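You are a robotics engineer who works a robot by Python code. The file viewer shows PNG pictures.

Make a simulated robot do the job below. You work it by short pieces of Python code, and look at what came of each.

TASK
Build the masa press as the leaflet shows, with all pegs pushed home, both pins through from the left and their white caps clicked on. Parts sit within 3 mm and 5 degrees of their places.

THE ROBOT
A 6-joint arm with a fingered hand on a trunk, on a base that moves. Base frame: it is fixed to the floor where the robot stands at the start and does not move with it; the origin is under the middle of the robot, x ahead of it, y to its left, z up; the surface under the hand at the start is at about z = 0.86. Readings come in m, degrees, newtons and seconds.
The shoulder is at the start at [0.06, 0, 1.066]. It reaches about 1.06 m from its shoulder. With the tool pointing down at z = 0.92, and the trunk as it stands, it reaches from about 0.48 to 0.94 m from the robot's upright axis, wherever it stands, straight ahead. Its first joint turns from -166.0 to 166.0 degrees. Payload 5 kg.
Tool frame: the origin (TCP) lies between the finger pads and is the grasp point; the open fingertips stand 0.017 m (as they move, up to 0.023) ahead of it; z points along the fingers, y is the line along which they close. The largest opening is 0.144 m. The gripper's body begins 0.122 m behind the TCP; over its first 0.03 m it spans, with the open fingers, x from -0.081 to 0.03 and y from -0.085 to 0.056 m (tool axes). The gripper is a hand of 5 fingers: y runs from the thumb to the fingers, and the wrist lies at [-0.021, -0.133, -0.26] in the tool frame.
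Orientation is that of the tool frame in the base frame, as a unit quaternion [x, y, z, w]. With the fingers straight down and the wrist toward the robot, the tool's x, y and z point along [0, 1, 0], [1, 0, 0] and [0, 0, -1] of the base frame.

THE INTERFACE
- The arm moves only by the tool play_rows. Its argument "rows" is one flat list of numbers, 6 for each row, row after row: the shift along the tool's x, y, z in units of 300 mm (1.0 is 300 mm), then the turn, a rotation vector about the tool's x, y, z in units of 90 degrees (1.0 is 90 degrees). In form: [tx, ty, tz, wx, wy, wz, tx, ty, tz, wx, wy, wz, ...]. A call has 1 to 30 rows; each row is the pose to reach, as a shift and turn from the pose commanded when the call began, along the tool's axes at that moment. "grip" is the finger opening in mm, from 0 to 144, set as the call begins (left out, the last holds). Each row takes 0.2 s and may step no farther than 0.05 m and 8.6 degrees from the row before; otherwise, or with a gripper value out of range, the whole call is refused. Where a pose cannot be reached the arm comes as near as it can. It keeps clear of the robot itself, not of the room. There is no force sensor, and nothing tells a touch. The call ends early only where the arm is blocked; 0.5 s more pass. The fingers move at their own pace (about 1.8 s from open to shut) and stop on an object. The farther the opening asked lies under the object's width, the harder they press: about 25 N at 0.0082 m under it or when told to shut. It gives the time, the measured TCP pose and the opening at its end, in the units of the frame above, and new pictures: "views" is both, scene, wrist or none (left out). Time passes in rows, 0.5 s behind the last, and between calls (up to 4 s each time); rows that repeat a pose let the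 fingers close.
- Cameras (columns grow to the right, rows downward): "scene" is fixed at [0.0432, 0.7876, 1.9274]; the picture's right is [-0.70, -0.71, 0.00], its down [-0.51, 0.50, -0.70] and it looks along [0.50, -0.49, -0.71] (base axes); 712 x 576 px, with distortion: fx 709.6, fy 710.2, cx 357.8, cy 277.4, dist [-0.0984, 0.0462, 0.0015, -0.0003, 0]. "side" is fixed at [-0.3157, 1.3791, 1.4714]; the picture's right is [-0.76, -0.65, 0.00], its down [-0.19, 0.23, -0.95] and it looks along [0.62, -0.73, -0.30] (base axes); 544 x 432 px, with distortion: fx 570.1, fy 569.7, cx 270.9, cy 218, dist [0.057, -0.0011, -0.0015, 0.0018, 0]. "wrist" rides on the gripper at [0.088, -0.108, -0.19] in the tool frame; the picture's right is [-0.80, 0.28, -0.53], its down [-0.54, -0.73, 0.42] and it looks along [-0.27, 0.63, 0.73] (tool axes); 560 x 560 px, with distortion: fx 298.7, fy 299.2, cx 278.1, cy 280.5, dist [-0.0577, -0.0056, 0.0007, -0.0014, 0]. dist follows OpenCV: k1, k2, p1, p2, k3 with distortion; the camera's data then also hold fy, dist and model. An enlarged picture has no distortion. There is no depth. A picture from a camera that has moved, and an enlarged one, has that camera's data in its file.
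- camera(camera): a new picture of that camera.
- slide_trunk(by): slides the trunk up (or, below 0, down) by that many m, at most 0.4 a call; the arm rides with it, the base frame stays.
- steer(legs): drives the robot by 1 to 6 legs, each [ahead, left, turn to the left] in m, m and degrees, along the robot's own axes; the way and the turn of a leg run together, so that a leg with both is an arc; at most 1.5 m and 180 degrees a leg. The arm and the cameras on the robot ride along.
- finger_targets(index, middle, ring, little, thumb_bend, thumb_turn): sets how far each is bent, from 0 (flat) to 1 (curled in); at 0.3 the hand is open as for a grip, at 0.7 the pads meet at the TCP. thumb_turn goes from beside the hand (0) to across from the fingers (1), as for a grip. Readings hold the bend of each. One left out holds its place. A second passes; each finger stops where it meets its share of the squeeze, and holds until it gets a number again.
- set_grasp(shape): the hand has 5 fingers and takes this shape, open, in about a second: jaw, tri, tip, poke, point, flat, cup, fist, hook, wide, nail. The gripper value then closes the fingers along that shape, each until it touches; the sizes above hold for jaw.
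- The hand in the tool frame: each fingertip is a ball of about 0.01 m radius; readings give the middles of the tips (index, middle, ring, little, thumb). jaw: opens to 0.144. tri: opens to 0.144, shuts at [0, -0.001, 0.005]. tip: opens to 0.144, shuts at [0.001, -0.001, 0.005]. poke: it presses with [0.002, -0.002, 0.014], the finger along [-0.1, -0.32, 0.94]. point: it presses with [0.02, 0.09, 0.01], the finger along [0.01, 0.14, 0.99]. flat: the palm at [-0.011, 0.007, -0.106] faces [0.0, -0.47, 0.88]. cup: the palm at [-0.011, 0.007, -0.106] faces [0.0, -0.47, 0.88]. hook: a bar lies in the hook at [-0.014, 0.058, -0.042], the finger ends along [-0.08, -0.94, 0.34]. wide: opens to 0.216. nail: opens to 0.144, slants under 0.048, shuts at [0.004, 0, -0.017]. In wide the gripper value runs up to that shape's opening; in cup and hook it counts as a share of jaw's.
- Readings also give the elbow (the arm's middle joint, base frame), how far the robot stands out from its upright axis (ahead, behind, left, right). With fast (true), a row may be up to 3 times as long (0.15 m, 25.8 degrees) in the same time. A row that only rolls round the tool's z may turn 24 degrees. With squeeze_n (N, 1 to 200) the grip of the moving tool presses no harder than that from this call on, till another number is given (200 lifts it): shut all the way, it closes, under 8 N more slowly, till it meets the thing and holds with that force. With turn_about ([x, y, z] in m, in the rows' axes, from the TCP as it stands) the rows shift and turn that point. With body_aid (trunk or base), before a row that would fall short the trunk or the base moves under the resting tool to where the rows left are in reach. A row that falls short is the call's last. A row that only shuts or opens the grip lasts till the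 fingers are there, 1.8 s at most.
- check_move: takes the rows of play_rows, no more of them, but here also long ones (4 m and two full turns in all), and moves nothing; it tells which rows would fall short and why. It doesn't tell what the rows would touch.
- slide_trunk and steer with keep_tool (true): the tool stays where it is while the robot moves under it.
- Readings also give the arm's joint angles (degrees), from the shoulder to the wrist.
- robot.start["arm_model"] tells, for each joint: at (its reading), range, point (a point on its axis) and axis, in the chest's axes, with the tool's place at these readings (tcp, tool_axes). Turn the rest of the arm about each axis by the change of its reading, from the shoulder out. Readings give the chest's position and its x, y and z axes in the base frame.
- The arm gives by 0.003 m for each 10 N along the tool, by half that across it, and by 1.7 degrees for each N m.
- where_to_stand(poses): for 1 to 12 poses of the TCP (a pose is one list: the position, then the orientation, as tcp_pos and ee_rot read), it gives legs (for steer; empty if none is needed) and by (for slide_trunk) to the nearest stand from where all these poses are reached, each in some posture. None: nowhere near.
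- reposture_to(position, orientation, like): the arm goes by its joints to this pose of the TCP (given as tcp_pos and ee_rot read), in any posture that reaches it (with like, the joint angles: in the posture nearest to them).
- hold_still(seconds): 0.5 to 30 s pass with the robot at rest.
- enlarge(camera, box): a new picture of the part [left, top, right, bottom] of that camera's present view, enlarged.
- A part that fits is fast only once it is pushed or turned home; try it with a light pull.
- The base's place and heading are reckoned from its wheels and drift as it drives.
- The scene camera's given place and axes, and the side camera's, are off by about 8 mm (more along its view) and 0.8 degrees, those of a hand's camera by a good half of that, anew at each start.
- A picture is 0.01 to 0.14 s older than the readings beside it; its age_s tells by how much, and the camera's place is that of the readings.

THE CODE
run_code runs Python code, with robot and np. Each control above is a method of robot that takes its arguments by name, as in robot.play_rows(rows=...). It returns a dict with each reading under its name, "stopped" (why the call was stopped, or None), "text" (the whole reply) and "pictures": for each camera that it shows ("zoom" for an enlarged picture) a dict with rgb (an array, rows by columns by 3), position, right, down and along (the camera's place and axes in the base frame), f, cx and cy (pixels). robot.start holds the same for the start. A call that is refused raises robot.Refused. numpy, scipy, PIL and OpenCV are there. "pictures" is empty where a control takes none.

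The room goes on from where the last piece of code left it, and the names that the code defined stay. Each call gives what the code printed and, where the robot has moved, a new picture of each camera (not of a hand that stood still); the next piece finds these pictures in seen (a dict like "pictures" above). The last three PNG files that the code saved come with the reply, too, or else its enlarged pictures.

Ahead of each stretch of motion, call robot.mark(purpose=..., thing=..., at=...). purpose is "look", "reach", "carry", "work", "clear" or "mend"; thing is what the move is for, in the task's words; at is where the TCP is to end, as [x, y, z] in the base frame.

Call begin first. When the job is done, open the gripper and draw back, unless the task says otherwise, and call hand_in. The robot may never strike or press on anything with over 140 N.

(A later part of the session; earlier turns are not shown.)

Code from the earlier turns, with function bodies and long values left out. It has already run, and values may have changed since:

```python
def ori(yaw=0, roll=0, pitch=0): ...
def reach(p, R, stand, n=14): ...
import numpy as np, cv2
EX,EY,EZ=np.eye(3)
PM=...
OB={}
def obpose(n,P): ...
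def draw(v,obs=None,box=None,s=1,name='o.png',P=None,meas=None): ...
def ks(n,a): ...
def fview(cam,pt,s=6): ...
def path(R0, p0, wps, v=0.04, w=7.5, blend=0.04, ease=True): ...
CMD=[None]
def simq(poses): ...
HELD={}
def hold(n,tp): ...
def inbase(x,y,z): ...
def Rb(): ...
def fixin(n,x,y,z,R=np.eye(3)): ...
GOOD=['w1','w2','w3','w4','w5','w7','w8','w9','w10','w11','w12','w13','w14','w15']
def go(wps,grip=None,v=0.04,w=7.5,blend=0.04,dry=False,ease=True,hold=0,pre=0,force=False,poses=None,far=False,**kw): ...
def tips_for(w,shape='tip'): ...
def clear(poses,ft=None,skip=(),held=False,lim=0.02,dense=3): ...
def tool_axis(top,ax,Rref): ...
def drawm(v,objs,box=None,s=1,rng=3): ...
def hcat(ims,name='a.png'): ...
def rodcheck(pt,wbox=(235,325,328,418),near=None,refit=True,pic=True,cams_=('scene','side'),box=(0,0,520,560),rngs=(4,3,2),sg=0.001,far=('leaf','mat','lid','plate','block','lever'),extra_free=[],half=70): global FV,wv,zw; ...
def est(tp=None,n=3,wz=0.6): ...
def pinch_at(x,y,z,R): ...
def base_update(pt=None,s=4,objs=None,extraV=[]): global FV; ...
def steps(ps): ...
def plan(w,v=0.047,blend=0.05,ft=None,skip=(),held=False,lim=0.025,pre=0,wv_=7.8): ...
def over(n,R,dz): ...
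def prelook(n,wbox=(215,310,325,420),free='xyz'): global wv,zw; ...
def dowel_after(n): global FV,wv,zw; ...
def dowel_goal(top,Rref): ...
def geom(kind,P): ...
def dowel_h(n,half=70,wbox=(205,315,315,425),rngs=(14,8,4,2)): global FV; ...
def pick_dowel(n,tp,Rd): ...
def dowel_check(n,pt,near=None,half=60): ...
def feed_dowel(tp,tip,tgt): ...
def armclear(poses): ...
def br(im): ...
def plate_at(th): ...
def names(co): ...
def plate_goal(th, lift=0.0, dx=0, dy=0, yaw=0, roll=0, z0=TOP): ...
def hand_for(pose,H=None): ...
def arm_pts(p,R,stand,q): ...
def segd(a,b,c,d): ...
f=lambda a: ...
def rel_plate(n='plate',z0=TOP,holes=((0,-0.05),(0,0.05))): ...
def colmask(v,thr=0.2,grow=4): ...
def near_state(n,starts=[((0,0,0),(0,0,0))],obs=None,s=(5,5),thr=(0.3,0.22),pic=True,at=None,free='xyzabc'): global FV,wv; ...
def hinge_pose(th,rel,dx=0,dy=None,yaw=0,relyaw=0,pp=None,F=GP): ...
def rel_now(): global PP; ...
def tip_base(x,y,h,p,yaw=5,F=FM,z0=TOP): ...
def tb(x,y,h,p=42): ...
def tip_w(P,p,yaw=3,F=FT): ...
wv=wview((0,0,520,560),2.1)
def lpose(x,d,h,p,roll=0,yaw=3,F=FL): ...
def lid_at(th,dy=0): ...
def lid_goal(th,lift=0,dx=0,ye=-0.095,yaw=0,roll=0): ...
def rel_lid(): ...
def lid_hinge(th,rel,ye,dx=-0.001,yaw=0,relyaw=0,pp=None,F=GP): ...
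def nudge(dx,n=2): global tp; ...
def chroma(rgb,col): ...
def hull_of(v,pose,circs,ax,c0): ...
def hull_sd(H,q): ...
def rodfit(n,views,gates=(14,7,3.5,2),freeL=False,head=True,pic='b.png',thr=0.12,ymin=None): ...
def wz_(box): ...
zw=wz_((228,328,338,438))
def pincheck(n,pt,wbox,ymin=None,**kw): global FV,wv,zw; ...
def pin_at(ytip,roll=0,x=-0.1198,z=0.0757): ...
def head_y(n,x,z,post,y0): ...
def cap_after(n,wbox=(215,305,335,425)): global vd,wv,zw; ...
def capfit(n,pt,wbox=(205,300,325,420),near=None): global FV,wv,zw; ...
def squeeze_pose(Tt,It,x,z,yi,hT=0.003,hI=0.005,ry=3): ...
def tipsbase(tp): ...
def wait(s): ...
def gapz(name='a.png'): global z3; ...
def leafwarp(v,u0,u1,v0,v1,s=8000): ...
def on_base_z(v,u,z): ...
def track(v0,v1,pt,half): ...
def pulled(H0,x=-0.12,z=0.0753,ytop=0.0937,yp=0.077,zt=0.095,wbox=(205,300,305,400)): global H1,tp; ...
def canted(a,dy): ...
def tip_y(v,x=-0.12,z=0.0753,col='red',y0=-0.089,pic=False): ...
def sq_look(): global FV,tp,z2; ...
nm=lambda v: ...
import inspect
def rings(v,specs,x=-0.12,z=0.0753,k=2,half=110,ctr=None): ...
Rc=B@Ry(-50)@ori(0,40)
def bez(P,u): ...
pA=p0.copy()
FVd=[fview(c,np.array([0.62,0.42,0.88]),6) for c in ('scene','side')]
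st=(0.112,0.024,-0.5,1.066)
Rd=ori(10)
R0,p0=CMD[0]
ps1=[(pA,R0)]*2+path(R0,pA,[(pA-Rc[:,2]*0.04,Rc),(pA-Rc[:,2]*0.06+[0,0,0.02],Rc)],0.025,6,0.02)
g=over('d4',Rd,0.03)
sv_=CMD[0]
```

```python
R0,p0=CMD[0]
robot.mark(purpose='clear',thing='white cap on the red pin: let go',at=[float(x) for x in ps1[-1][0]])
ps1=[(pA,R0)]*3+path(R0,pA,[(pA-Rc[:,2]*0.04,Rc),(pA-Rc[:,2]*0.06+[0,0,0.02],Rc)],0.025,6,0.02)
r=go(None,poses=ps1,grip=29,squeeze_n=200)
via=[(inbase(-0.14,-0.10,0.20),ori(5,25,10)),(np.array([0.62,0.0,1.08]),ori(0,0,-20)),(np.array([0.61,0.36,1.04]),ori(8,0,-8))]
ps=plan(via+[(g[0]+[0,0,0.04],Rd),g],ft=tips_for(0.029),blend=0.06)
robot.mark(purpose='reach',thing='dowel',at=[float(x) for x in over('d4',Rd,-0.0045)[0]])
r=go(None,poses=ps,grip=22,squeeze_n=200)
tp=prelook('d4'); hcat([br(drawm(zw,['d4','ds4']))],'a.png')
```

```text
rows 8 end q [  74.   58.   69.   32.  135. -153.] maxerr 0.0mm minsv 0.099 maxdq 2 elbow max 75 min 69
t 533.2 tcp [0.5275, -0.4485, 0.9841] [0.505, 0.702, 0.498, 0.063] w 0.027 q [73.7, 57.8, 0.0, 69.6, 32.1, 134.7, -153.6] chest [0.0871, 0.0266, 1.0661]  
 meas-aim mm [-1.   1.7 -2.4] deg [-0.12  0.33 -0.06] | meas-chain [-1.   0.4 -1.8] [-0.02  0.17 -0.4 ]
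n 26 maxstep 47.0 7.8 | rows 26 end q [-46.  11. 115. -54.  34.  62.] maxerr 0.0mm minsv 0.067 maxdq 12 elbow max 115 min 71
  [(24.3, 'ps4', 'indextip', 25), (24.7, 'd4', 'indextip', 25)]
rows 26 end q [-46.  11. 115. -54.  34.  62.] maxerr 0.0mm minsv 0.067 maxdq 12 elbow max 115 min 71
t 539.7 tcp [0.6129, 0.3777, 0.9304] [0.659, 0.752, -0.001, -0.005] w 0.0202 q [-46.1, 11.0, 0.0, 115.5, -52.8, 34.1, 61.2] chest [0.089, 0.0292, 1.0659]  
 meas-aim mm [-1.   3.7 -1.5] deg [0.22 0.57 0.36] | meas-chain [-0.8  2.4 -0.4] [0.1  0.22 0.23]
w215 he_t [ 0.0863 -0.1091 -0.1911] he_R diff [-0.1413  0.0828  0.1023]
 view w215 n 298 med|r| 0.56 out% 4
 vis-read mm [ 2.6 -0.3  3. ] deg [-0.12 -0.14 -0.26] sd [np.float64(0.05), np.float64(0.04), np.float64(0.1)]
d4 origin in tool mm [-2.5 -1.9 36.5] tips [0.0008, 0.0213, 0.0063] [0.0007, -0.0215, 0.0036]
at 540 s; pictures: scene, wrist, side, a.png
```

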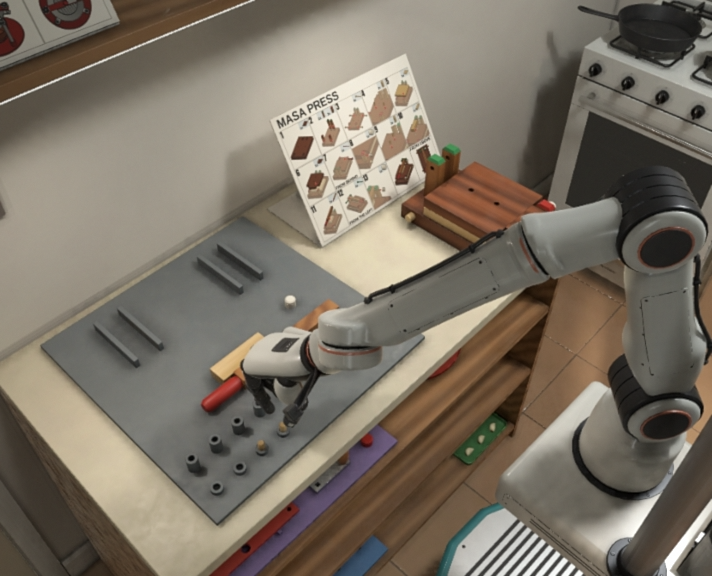

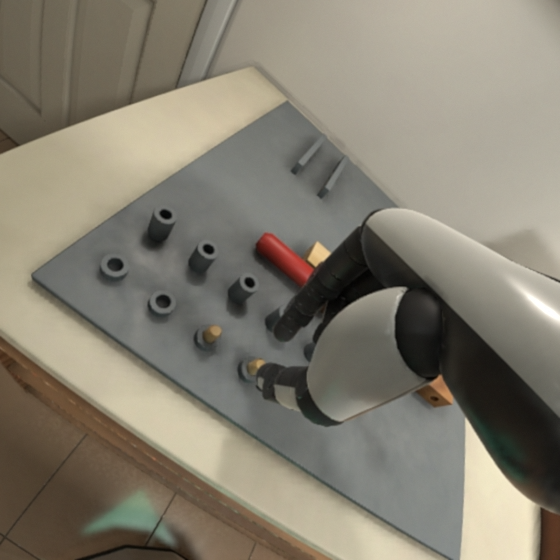

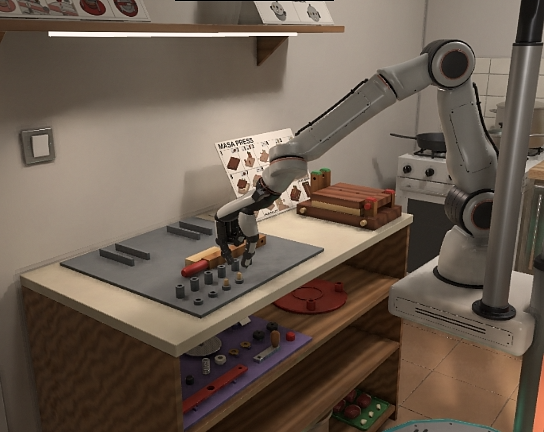

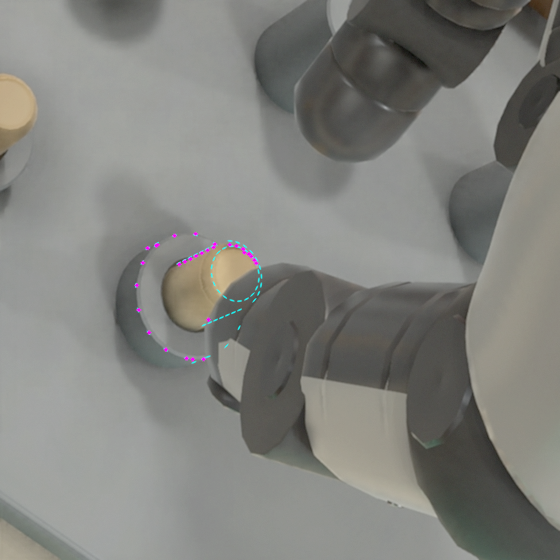

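```python
tp,ok=pick_dowel('d4',tp,Rd); print(ok)
```

```text
est-vis mm [-0.4 -0.5 -0.6] deg [ 0.01 -0.02  0.01]
rows 5 end q [-46.  14. 117. -60.  31.  71.] maxerr 0.0mm minsv 0.059 maxdq 3 elbow max 117 min 115
t 541.1 tcp [0.6118, 0.3727, 0.8969] [0.659, 0.752, 0.001, 0.0] w 0.0202 q [-46.1, 13.7, 0.0, 118.0, -60.5, 30.0, 71.8] chest [0.089, 0.0292, 1.0659]  
 meas-aim mm [-1.9 -1.3 -0.5] deg [ 0.04 -0.02  0.36] | meas-chain [-0.3  0.2  1.1] [0.02 0.05 0.32]
w216 he_t [ 0.0868 -0.108  -0.188 ] he_R diff [-0.1457  0.1941  0.128 ]
 view w216 n 289 med|r| 0.58 out% 4
 vis-read mm [2.9 0.7 0.3] deg [-0.01 -0.1  -0.25] sd [np.float64(0.05), np.float64(0.03), np.float64(0.08)]
d4 origin in tool mm [ 1.5 -0.9  0.3] tips [0.0008, 0.0213, 0.0063] [0.0007, -0.0215, 0.0036]
rows 3 end q [-46.  14. 117. -60.  31.  71.] maxerr 0.0mm minsv 0.059 maxdq 1 elbow max 117 min 117
t 542.8 tcp [0.6121, 0.3729, 0.8974] [0.659, 0.752, 0.002, 0.001] w 0.005 q [-46.1, 13.7, 0.0, 118.0, -60.7, 30.0, 71.9] chest [0.089, 0.0292, 1.0659]  
 meas-aim mm [-1.6 -1.1 -0. ] deg [ 0.06 -0.18  0.36] | meas-chain [0.  0.4 1.6] [ 0.04 -0.1   0.31]
 tips [0.0024, 0.0111, 0.006] [0.0003, -0.0143, 0.0038]
w217 he_t [ 0.0867 -0.1077 -0.1883] he_R diff [-0.072   0.2183  0.1361]
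 view w217 n 251 med|r| 0.6 out% 6
 vis-read mm [2.9 0.5 0.4] deg [ 0.02 -0.02 -0.25] sd [np.float64(0.06), np.float64(0.04), np.float64(0.09)]
held d4 t [ 0.0015 -0.0012  0.0009] axes [[-0.175, 0.984, 0.003], [0.984, 0.175, 0.001], [0.001, 0.004, -1.0]]
True
at 543 s; pictures: scene, wrist, side, a.png
```

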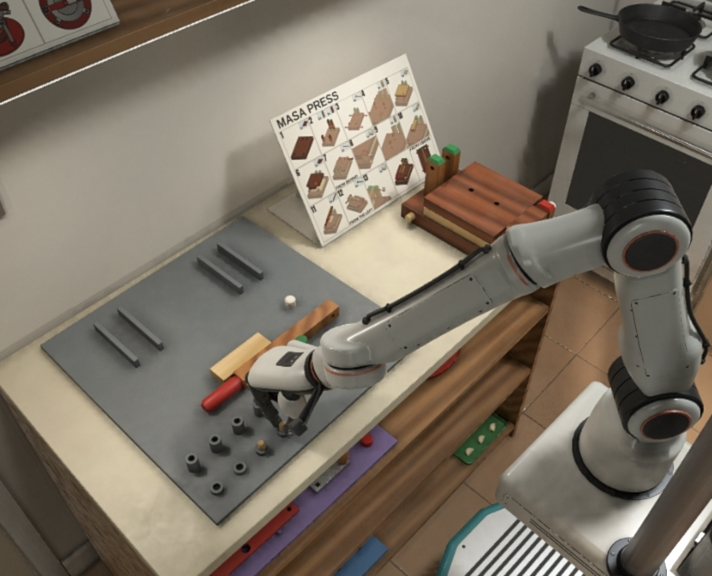

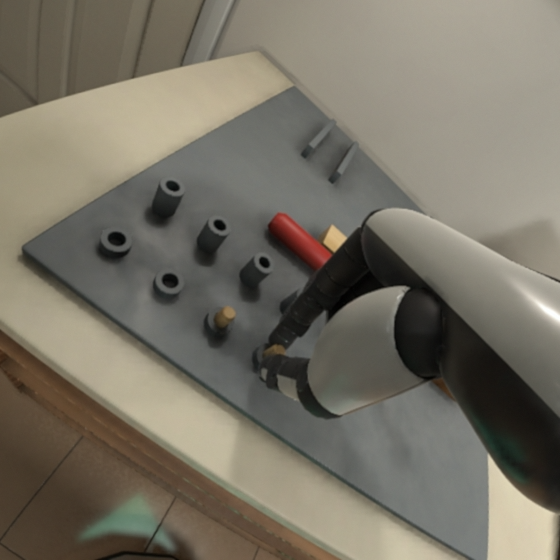

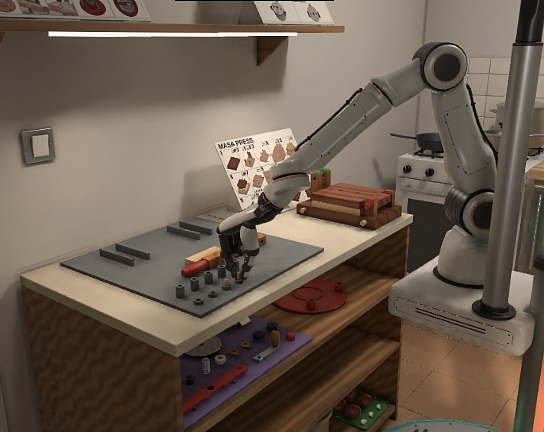

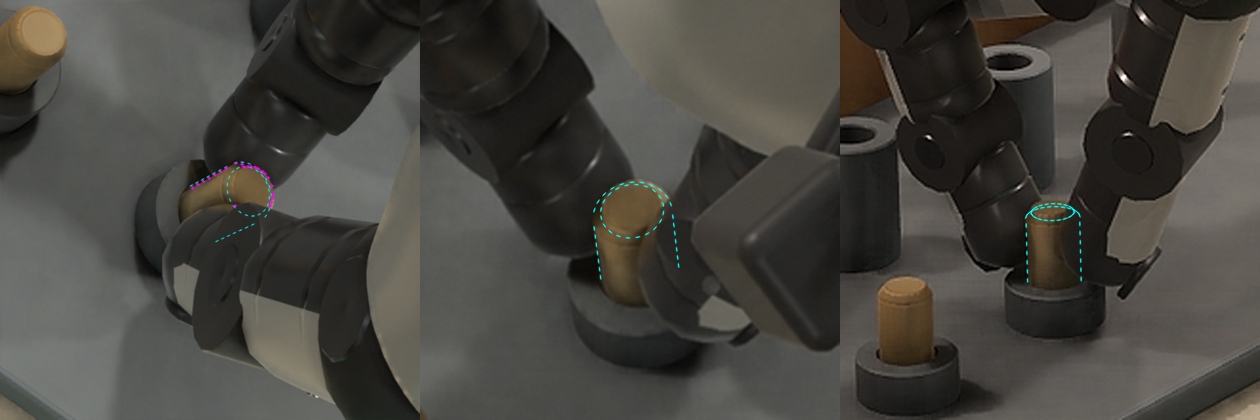

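```python
B=Rb(); Rl,tl=obpose('lid',PM); HL={s:tl+Rl@[0.035*s,0,PM['ldH']] for s in (1,-1)}
HB={s:B.T@(HL[s]-inbase(0,0,0)) for s in HL}; print(HB)
CMD[0]=est(tp); R0,p0=CMD[0]
gl=dowel_goal(HL[1]+[0,0,0.026+0.012],ori(-15))
w=[(p0+[0,0,0.035],R0),(p0+[-0.01,-0.01,0.13],ori(8,0,-6)),(np.array([0.63,0.05,1.06]),ori(0,0,-16)),(gl[0]+[-0.02,0.03,0.07],ori(-13,0,-3)),(gl[0]+[0,0,0.03],gl[1]),gl]
ps=[(p0+[0,0,0.005],R0),(p0+[0,0,0.014],R0)]
sv_=CMD[0]; CMD[0]=(R0,ps[-1][0]); ps+=path(*CMD[0],w,0.047,7.5,0.04); CMD[0]=sv_
print(steps(ps),simq(ps)[0]); print(clear(ps,held=True,lim=0.025,skip=('ds4',)),armclear(ps))
```

```text
{1: array([ 0.0364, -0.0002,  0.0883]), -1: array([-0.0336, -0.    ,  0.0883])}
 est-vis mm [-0.6  0.1 -0.3] deg [-0.04  0.08 -0.03]
(array([ 5.,  9., 18., 38., 42., 35., 44., 45., 45., 45., 45., 45., 44., 44., 45., 45., 45., 45., 45., 43., 40., 35., 18.]), array([0. , 0. , 0.2, 2.1, 2.9, 2.2, 1.7, 1.7, 1.7, 1.7, 1.7, 1.7, 1.3, 1.9, 2.5, 2.5, 2.5, 2.5, 2.5, 2.5, 2.7, 1.9, 0. ])) rows 23 end q [ 33.  20.  95.  13.  36. -43.] maxerr 0.0mm minsv 0.060 maxdq 12 elbow max 117 min 92
[(0.1, 'mat', 'PART', 0), (7.3, 'lid', 'PART', 22), (10.3, 'table', 'PART', 0), (15.6, 'g2', 'middle', 22), (18.1, 'ps4', 'indextip', 0)] {}
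at 543 s; pictures: none, as the robot has not moved
```

```python
robot.mark(purpose='carry',thing='dowel',at=[float(x) for x in dowel_goal(HL[1]+[0,0,0.019],ori(-15))[0]])
r=go(None,poses=ps)
base_update()
tp,tip=dowel_check('d4',HL[1]+[0,0,0.015]); print('tip-hole',((tip-HB[1])*1000).round(1))
```

```text
rows 23 end q [ 33.  20.  95.  13.  36. -43.] maxerr 0.0mm minsv 0.060 maxdq 12 elbow max 117 min 92
t 548.6 tcp [0.721, -0.3216, 0.9848] [0.807, 0.591, 0.001, 0.002] w 0.005 q [33.2, 19.8, 0.0, 95.3, 13.0, 36.0, -43.8] chest [0.088, 0.0275, 1.0658]  
 meas-aim mm [-3.8 -2.2 -2.5] deg [-0.14  0.04  0.25] | meas-chain [-1.4 -1.2 -0.9] [-0.13 -0.    0.27]
 view scene264 n 375 med|r| 0.47 out% 2
 view side264 n 372 med|r| 0.35 out% 3
 base moved mm [-0.   0.2] deg -0.0 now [ 0.7279 -0.29    0.8547] 2.15
w218 he_t [ 0.087  -0.1073 -0.191 ] he_R diff [-0.0218  0.1676  0.0117]
 view w218 n 260 med|r| 0.47 out% 9
 vis-read mm [ 0.8 -1.8  2.2] deg [ 0.07 -0.02 -0.14] sd [np.float64(0.04), np.float64(0.03), np.float64(0.06)]
  d4 top mm [ 33.2  -4.4 126. ] tip [ 33.2  -4.4 100. ] axis [0.0003 0.0013 1.    ]
 view w218 n 29 med|r| 0.44 out% 14
 view scene264 n 35 med|r| 0.39 out% 0
 view side264 n 34 med|r| 0.38 out% 0
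  d4 top mm [ 33.   -4.2 127.6] tip [ 32.7  -5.  101.6] axis [0.0108 0.031  0.9995]
tip-hole [-3.7 -4.7 13.3]
at 549 s; pictures: scene, wrist, side, a.png
```

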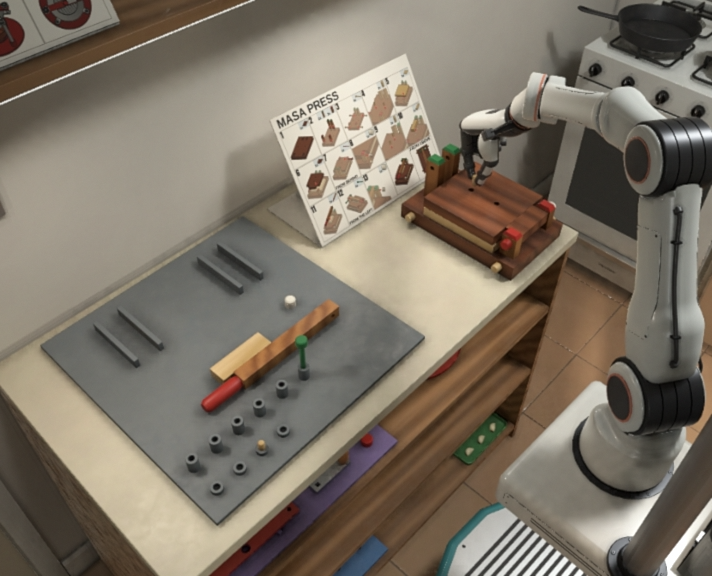

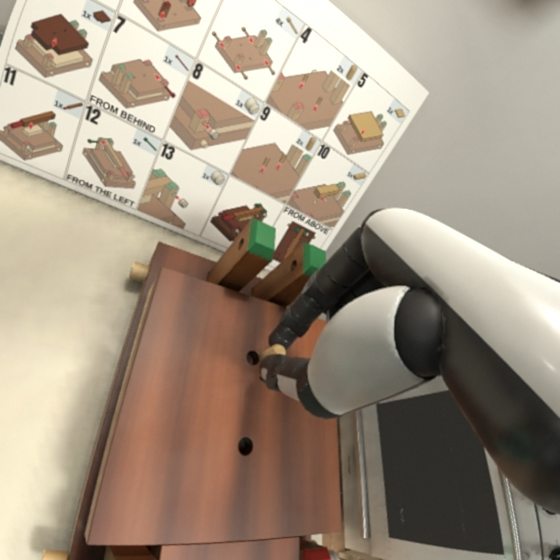

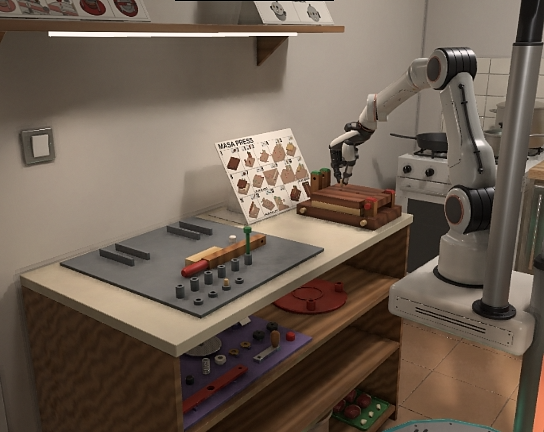

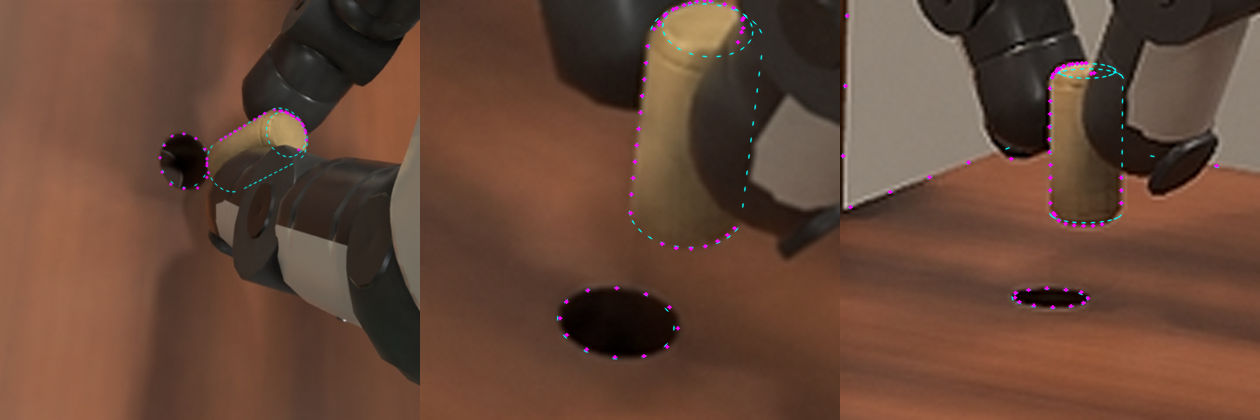

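```python
B=Rb(); Rl,tl=obpose('lid',PM); HL={s:tl+Rl@[0.035*s,0,PM['ldH']] for s in (1,-1)}; HB={s:B.T@(HL[s]-inbase(0,0,0)) for s in HL}
hold('d4',tp); CMD[0]=est(tp); R0,p0=CMD[0]
ax=(obpose('d4',PM)[0][:,2]*0.3+EZ*0.7); ax/=np.linalg.norm(ax)
gl=tool_axis(HL[1]+[0,0,0.0042]+ax*0.026,ax,R0)
ps=path(R0,p0,[(gl[0]+[0,0,0.003],gl[1]),gl],0.005,3,0.0,ease=False)
robot.mark(purpose='carry',thing='dowel',at=[float(x) for x in gl[0]-[0,0,0.011]])
r=go(None,poses=ps)
tp,tip=dowel_check('d4',HL[1]+[0,0,0.012]); print('tip-hole',((tip-HB[1])*1000).round(1))
```

```text
held d4 t [ 0.0016 -0.0015 -0.0006] axes [[-0.175, 0.985, -0.001], [0.984, 0.175, 0.033], [0.032, 0.005, -0.999]]
 est-vis mm [ 0.2  0.7 -0.3] deg [ 0.02  0.   -0.03]
rows 3 end q [ 33.  21.  95.  16.  36. -45.] maxerr 0.0mm minsv 0.074 maxdq 1 elbow max 95 min 95
t 549.6 tcp [0.7262, -0.3183, 0.9773] [0.807, 0.591, 0.012, -0.006] w 0.004 q [33.3, 20.9, 0.0, 95.1, 15.8, 35.8, -45.4] chest [0.0881, 0.0274, 1.0658]  
 meas-aim mm [ 0.9  1.3 -0.7] deg [0.18 0.   0.17] | meas-chain [ 0.4 -1.   0.3] [ 0.12 -0.01  0.27]
w219 he_t [ 0.0879 -0.1088 -0.1897] he_R diff [0.0326 0.1817 0.1141]
 view w219 n 226 med|r| 0.44 out% 8
 vis-read mm [ 0.8 -0.9  1.2] deg [ 0.05 -0.07 -0.11] sd [np.float64(0.03), np.float64(0.03), np.float64(0.06)]
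  d4 top mm [ 38.2   0.1 119.1] tip [38.1 -0.  93.1] axis [0.002  0.0054 1.    ]
 view w219 n 30 med|r| 0.35 out% 13
 view scene265 n 35 med|r| 0.65 out% 0
 view side265 n 30 med|r| 0.74 out% 0
  d4 top mm [ 38.1   0.5 119. ] tip [38.3  0.2 93. ] axis [-0.0095  0.0113  0.9999]
tip-hole [1.9 0.6 4.7]
at 550 s; pictures: scene, wrist, side, a.png
```

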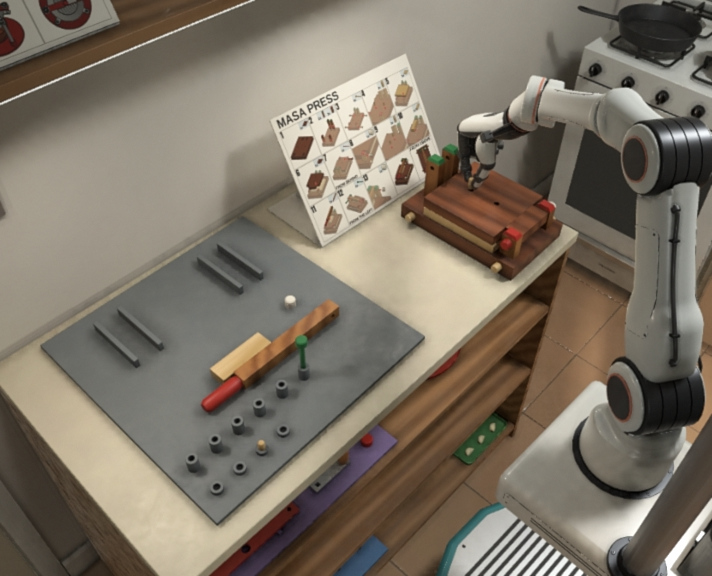

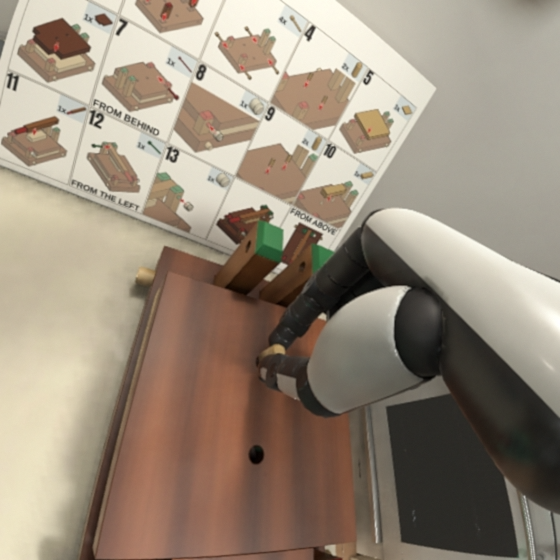

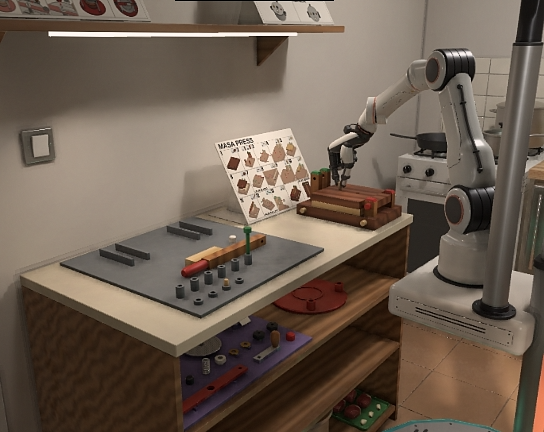

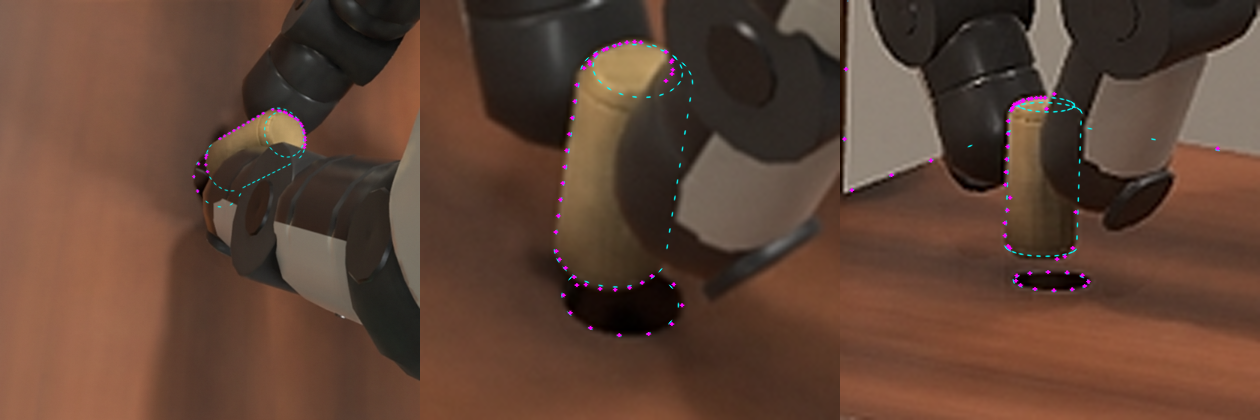

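```python
hold('d4',tp); feed_dowel(tp,tip,HB[1])
tp,tip=dowel_check('d4',HL[1]+[0,0,0.008]); print('tip-hole',((tip-HB[1])*1000).round(1))
```

```text
held d4 t [ 0.002  -0.0017 -0.0005] axes [[-0.175, 0.984, -0.014], [0.984, 0.175, 0.033], [0.035, -0.008, -0.999]]
 est-vis mm [-0.7  0.  -0.3] deg [-0.1   0.03 -0.03]
rows 5 end q [ 33.  22.  96.  17.  34. -46.] maxerr 0.0mm minsv 0.071 maxdq 0 elbow max 96 min 95
t 550.9 tcp [0.7249, -0.3177, 0.9658] [0.807, 0.591, 0.012, -0.006] w 0.0039 q [33.4, 21.5, 0.0, 96.1, 17.5, 34.2, -46.6] chest [0.088, 0.0274, 1.0658]  
 meas-aim mm [-0.2  2.1 -1.1] deg [0.05 0.04 0.15] | meas-chain [0.2 0.1 0. ] [ 0.13 -0.01  0.26]
w220 he_t [ 0.0871 -0.108  -0.1893] he_R diff [-0.079   0.0781  0.0642]
 view w220 n 218 med|r| 0.47 out% 7
 vis-read mm [ 0.5 -2.5  0.8] deg [ 0.09 -0.08 -0.16] sd [np.float64(0.03), np.float64(0.03), np.float64(0.06)]
  d4 top mm [ 36.4  -0.5 107.1] tip [36.6 -0.8 81.1] axis [-0.0098  0.0106  0.9999]
 view w220 n 25 med|r| 0.61 out% 16
 view scene266 n 24 med|r| 0.53 out% 0
 view side266 n 19 med|r| 0.63 out% 5
  d4 top mm [ 36.2  -0.4 107.3] tip [36.5 -0.6 81.3] axis [-0.0106  0.0089  0.9999]
tip-hole [ 0.1 -0.2 -7. ]
at 551 s; pictures: scene, wrist, side, a.png
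```

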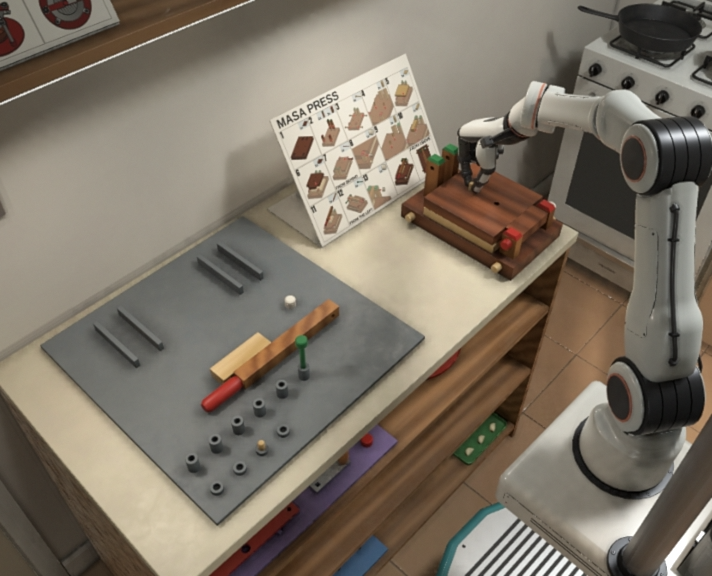

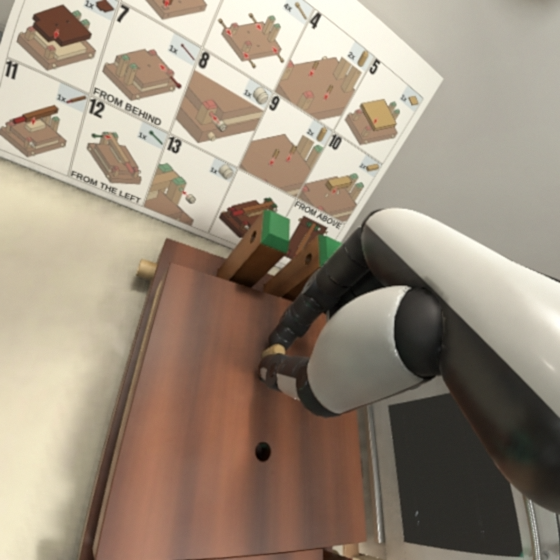

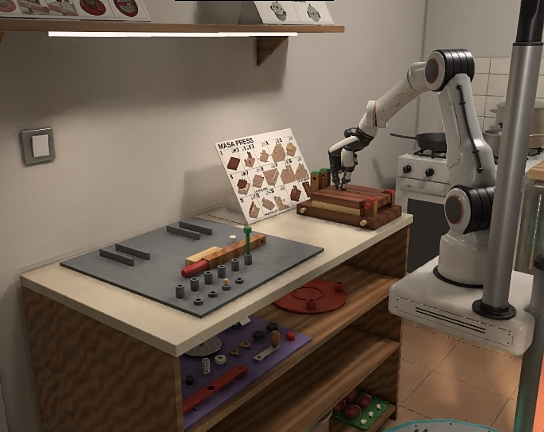

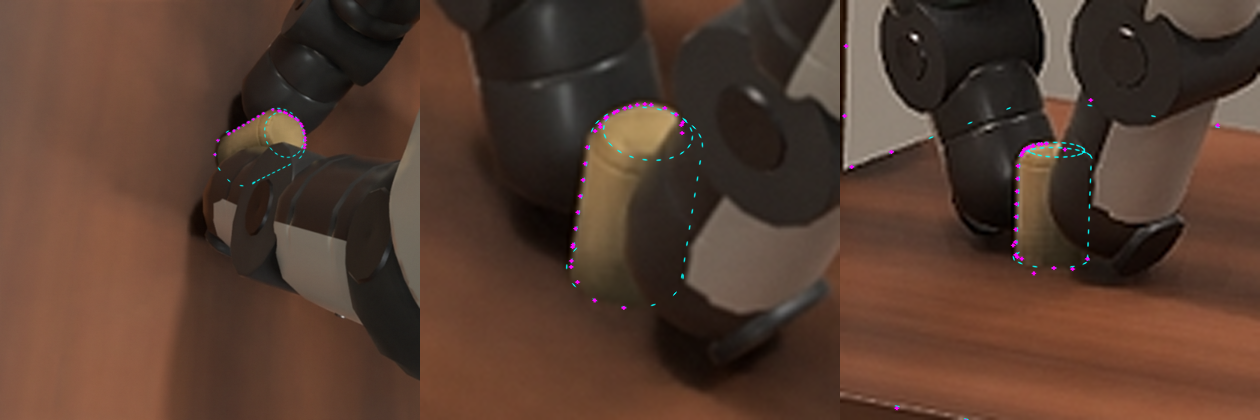

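```python
print(OB['d1'],{k:PM[k] for k in ks('d1','xyz')})
HELD.clear(); fixin('d4',HB[1][0],HB[1][1],0.107) if False else None
R0,p0=CMD[0]
ps=[(p0,R0)]*2+[(p0+[0,0,0.006],R0),(p0+[0,0,0.014],R0),(p0+[0,0,0.019],R0)]
robot.mark(purpose='clear',thing='dowel',at=[float(x) for x in ps[-1][0]])
r=go(None,poses=ps,grip=17,squeeze_n=200)
OB['d4'].update(zref=None,frame='base',R0=np.eye(3)); PM.update({'d4.x':HB[1][0],'d4.y':HB[1][1],'d4.z':0.104,'d4.a':0.,'d4.b':0.,'d4.c':0.})
tp=dowel_h('d4')
```

```text
{'kind': 'dowel', 'zref': None, 'R0': array([[1., 0., 0.],
       [0., 1., 0.],
       [0., 0., 1.]]), 'frame': 'base'} {'d1.x': 0, 'd1.y': -0.0508, 'd1.z': np.float64(0.05364141141707731)}
rows 5 end q [ 33.  21.  94.  15.  37. -45.] maxerr 0.0mm minsv 0.071 maxdq 1 elbow max 96 min 94
t 553.0 tcp [0.7248, -0.3165, 0.985] [0.807, 0.59, 0.013, -0.004] w 0.0162 q [33.4, 20.2, 0.0, 95.1, 15.2, 36.6, -45.2] chest [0.088, 0.0275, 1.0658]  
 meas-aim mm [-0.4  3.3 -0.9] deg [-0.06 -0.2   0.05] | meas-chain [-0.   1.3  0.2] [ 0.04 -0.24  0.15]
w221 he_t [ 0.0858 -0.1077 -0.1901] he_R diff [ 0.2432  0.1007 -0.0007]
 view w221 n 240 med|r| 0.51 out% 10
 vis-read mm [ 0.1 -2.4  1.1] deg [ 0.17  0.08 -0.08] sd [np.float64(0.04), np.float64(0.03), np.float64(0.06)]
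 pinch in base mm [ 37.2  -0.7 121. ]
d4 top 101.7
at 553 s; pictures: scene, wrist, side, a.png
```

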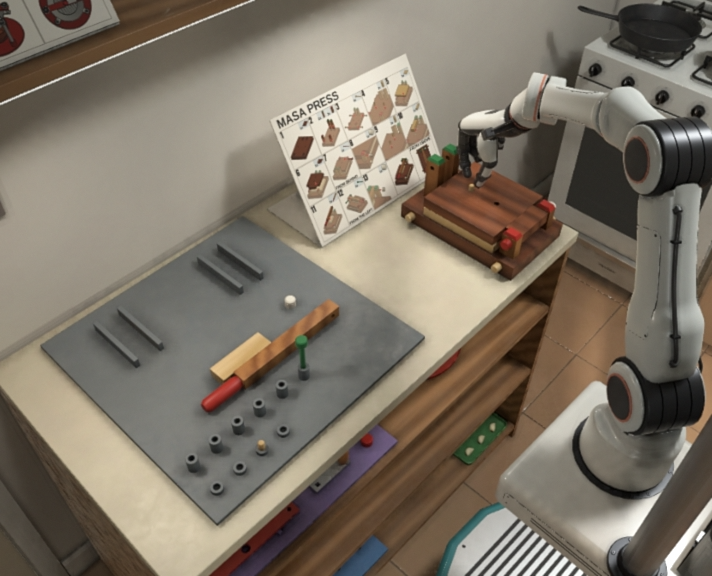

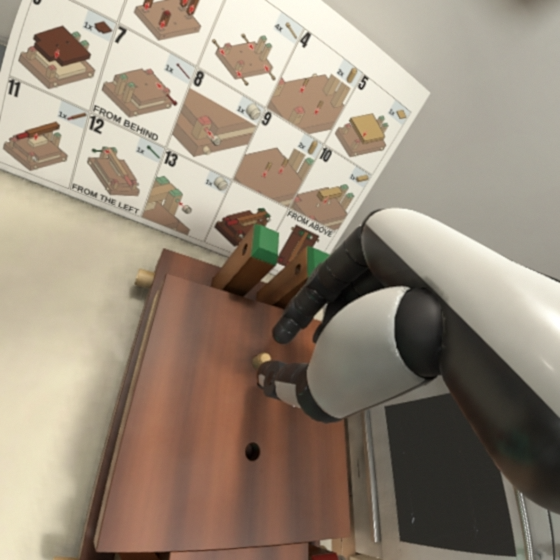

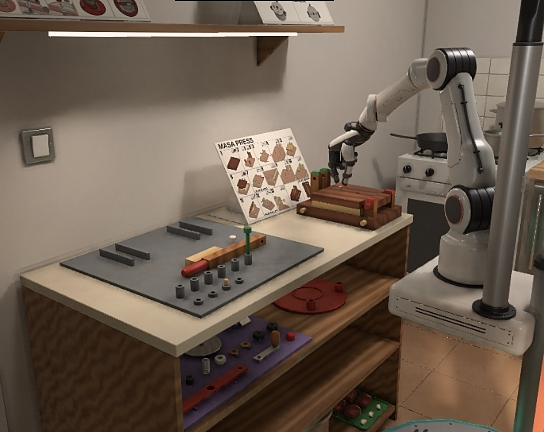

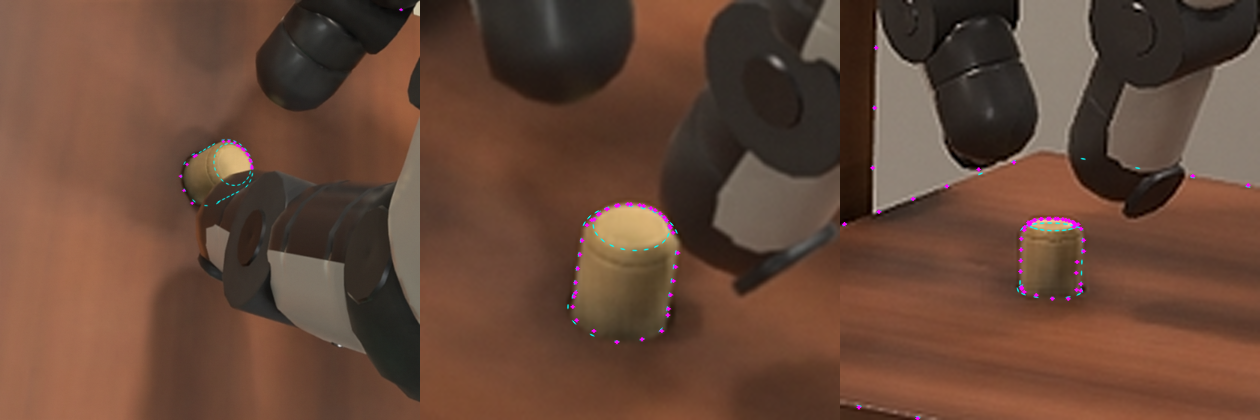

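```python
def press_dowel(n,tp,h):
    CMD[0]=est(tp); R0,p0=CMD[0]; at=lambda z:pinch_at(h[0],h[1],z,R0); top=PM[n+'.z']
    ps=[(p0,R0),at(top+0.016),at(top+0.012),at(top+0.008),at(top+0.0045),at(top+0.0045)]
    robot.mark(purpose='work',thing='dowel: press home',at=[float(x) for x in ps[-1][0]])
    return go(None,poses=ps,grip=0,squeeze_n=20)
r=press_dowel('d4',tp,HB[1]); print(r['fingertips'][0],r['fingertips'][4])
tp=dowel_h('d4',rngs=(4,3,2)); GOOD.remove(wv['id'])
```

```text
est-vis mm [ 0.3 -0.3 -0.3] deg [-0.03  0.05  0.01]
rows 6 end q [ 33.  21.  96.  17.  35. -46.] maxerr 0.0mm minsv 0.072 maxdq 1 elbow max 96 min 94
t 555.1 tcp [0.7245, -0.318, 0.9752] [0.807, 0.59, 0.014, -0.004] w 0.0 q [33.4, 20.9, 0.0, 95.8, 16.7, 35.0, -46.0] chest [0.0876, 0.0277, 1.0658]  
 meas-aim mm [0.5 0.6 4. ] deg [-0.07 -0.22  0.07] | meas-chain [ 0.8 -0.8  5. ] [ 0.11 -0.3   0.14]
[0.0013, 0.007, 0.0061] [-0.0003, -0.0086, 0.0049]
w222 he_t [ 0.0886 -0.1071 -0.1881] he_R diff [0.1966 0.0692 0.1112]
 view w222 n 233 med|r| 0.47 out% 9
 vis-read mm [ 0.9 -1.2  0.2] deg [ 0.06  0.04 -0.09] sd [np.float64(0.03), np.float64(0.03), np.float64(0.06)]
 pinch in base mm [ 37.7  -1.  110.3]
d4 top 101.0
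at 555 s; pictures: scene, wrist, side, a.png
```

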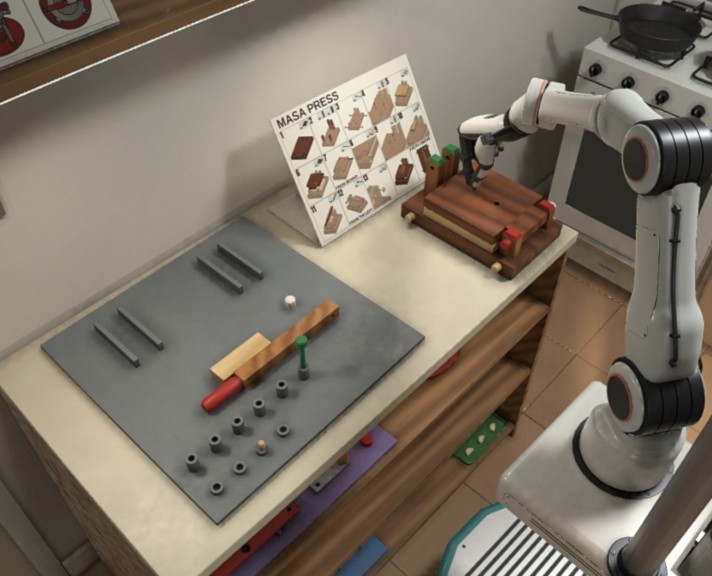

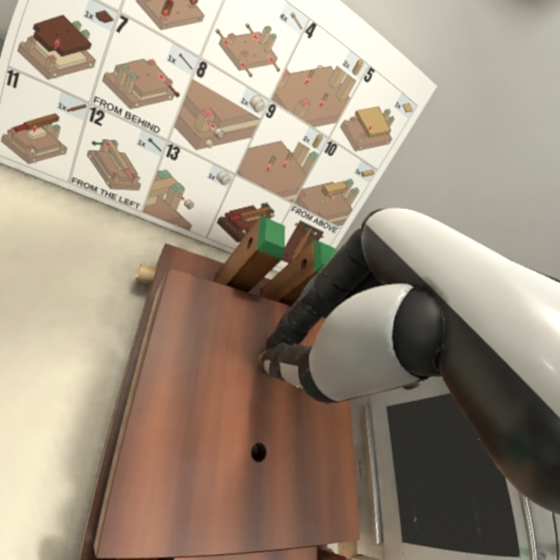

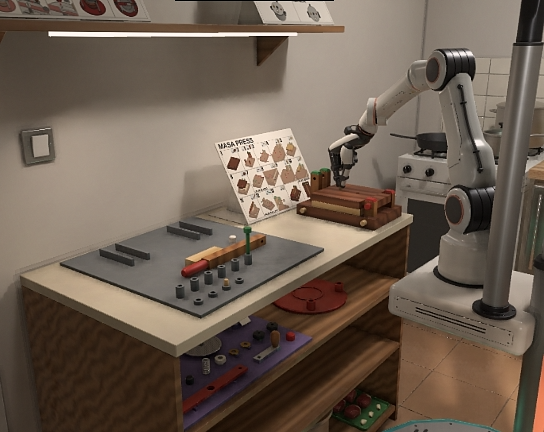

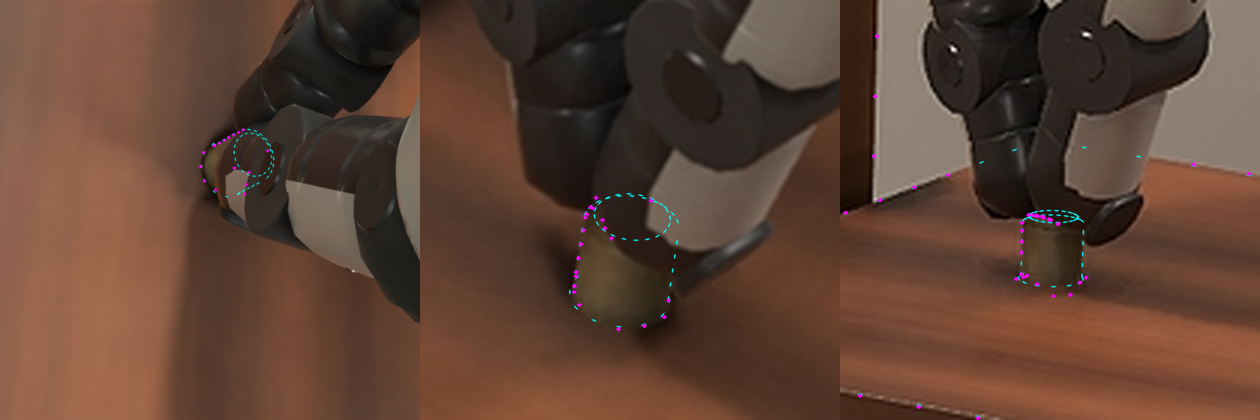

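```python
PM['d4.z']=0.1015
R0,p0=CMD[0]; g=over('d3',Rd,0.028)
w=[(p0+[0,0,0.035],R0),(p0+[-0.03,0.04,0.09],ori(-12,0,-4)),(np.array([0.63,0.05,1.06]),ori(0,0,-16)),(np.array([0.61,0.40,1.03]),ori(8,0,-6)),(g[0]+[0,0,0.04],Rd),g]
ps=plan(w,ft=tips_for(0.022),blend=0.045)
robot.mark(purpose='reach',thing='dowel',at=[float(x) for x in over('d3',Rd,-0.0045)[0]])
r=go(None,poses=ps,grip=22,squeeze_n=200)
tp=prelook('d3'); hcat([br(drawm(zw,['d3','ds3']))],'a.png')
```

```text
n 21 maxstep 46.0 3.0 | rows 21 end q [-50.  16. 109. -55.  38.  64.] maxerr 0.0mm minsv 0.074 maxdq 10 elbow max 114 min 94
  [(17.0, 'd4', 'indextip', 0), (17.9, 'g2', 'middle', 0), (21.1, 'd3', 'indextip', 20), (24.1, 'lid', 'indextip', 0)]
rows 21 end q [-50.  16. 109. -55.  38.  64.] maxerr 0.0mm minsv 0.074 maxdq 10 elbow max 114 min 94
t 560.6 tcp [0.6142, 0.4247, 0.9284] [0.663, 0.748, -0.002, 0.002] w 0.0216 q [-50.5, 16.2, 0.0, 108.9, -55.2, 38.8, 64.0] chest [0.0888, 0.0295, 1.066]  
 meas-aim mm [ 0.6  0.8 -1.6] deg [-0.37  0.02 -0.29] | meas-chain [ 0.8 -0.5 -0.4] [-0.16  0.03 -0.22]
w223 he_t [ 0.0863 -0.1081 -0.189 ] he_R diff [-0.072   0.2129  0.0299]
 view w223 n 204 med|r| 0.55 out% 2
 vis-read mm [3.2 0.8 2.3] deg [-0.   -0.02 -0.15] sd [np.float64(0.06), np.float64(0.05), np.float64(0.13)]
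d3 origin in tool mm [-0.1 -4.  33.8] tips [0.0008, 0.0217, 0.006] [0.0003, -0.023, 0.0038]
at 561 s; pictures: scene, wrist, side, a.png
```

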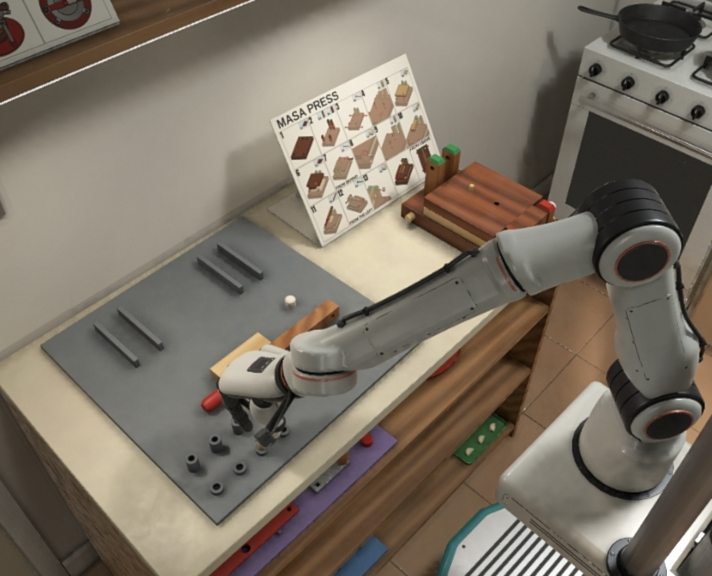

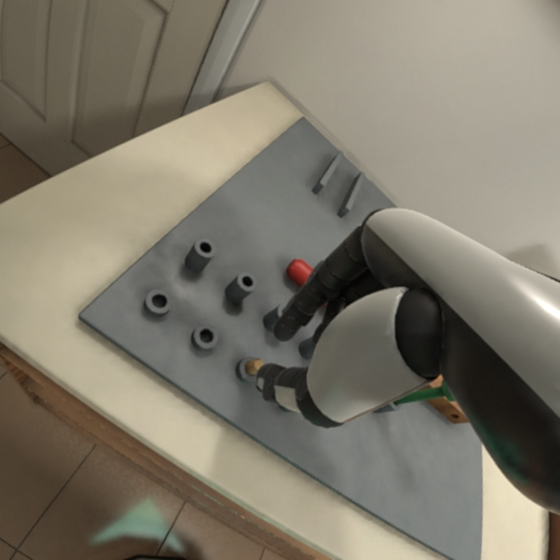

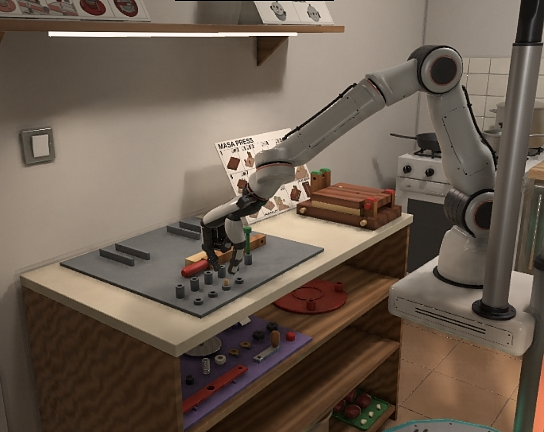

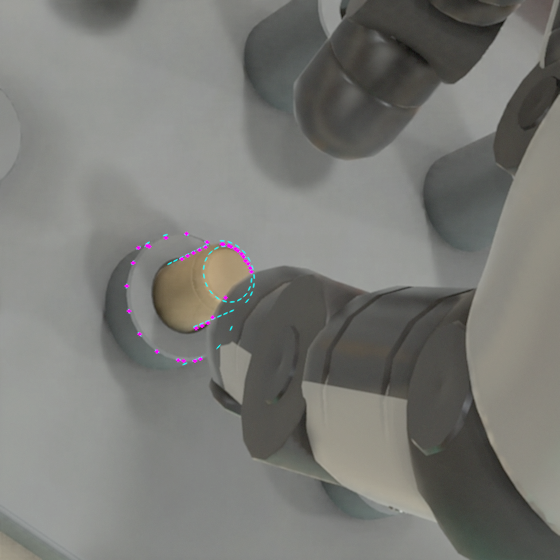

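```python
tp,ok=pick_dowel('d3',tp,Rd); print(ok)
```

```text
est-vis mm [-0.9 -0.1 -0.4] deg [ 0.04 -0.    0.08]
rows 5 end q [-50.  19. 111. -59.  35.  71.] maxerr 0.0mm minsv 0.067 maxdq 2 elbow max 111 min 109
t 561.8 tcp [0.613, 0.4232, 0.897] [0.658, 0.753, 0.003, -0.001] w 0.0216 q [-50.3, 18.3, 0.0, 111.3, -59.1, 34.2, 71.2] chest [0.0888, 0.0296, 1.066]  
 meas-aim mm [-0.6 -0.8 -0.5] deg [ 0.3  -0.07  0.52] | meas-chain [ 2.6 -0.5  1. ] [ 0.18 -0.06  0.23]
w224 he_t [ 0.0883 -0.1084 -0.1892] he_R diff [0.0977 0.1365 0.2341]
 view w224 n 193 med|r| 0.53 out% 3
 vis-read mm [1.7 0.8 1.5] deg [-0.06  0.13 -0.38] sd [np.float64(0.06), np.float64(0.04), np.float64(0.11)]
d3 origin in tool mm [ 0.9 -1.1  1.5] tips [0.0008, 0.0217, 0.006] [0.0003, -0.023, 0.0038]
rows 3 end q [-50.  19. 111. -59.  35.  71.] maxerr 0.0mm minsv 0.067 maxdq 1 elbow max 111 min 111
t 563.7 tcp [0.613, 0.4232, 0.8973] [0.659, 0.752, 0.003, -0.002] w 0.0073 q [-50.3, 18.3, 0.0, 111.3, -59.2, 34.2, 71.3] chest [0.0888, 0.0295, 1.066]  
 meas-aim mm [-0.6 -0.8 -0.2] deg [0.37 0.02 0.36] | meas-chain [ 2.6 -0.6  1.1] [0.23 0.03 0.07]
 tips [0.0016, 0.0111, 0.0061] [0.0, -0.0145, 0.0034]
w225 he_t [ 0.0883 -0.109  -0.1889] he_R diff [-0.0237  0.0698  0.1094]
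 view w225 n 151 med|r| 0.42 out% 1
 vis-read mm [1.7 0.9 1.4] deg [-0.1  -0.04 -0.24] sd [np.float64(0.07), np.float64(0.05), np.float64(0.13)]
held d3 t [ 0.0008 -0.0011  0.0017] axes [[-0.176, 0.984, 0.0], [0.984, 0.176, 0.005], [0.004, 0.001, -1.0]]
True
at 564 s; pictures: scene, wrist, side, a.png
```

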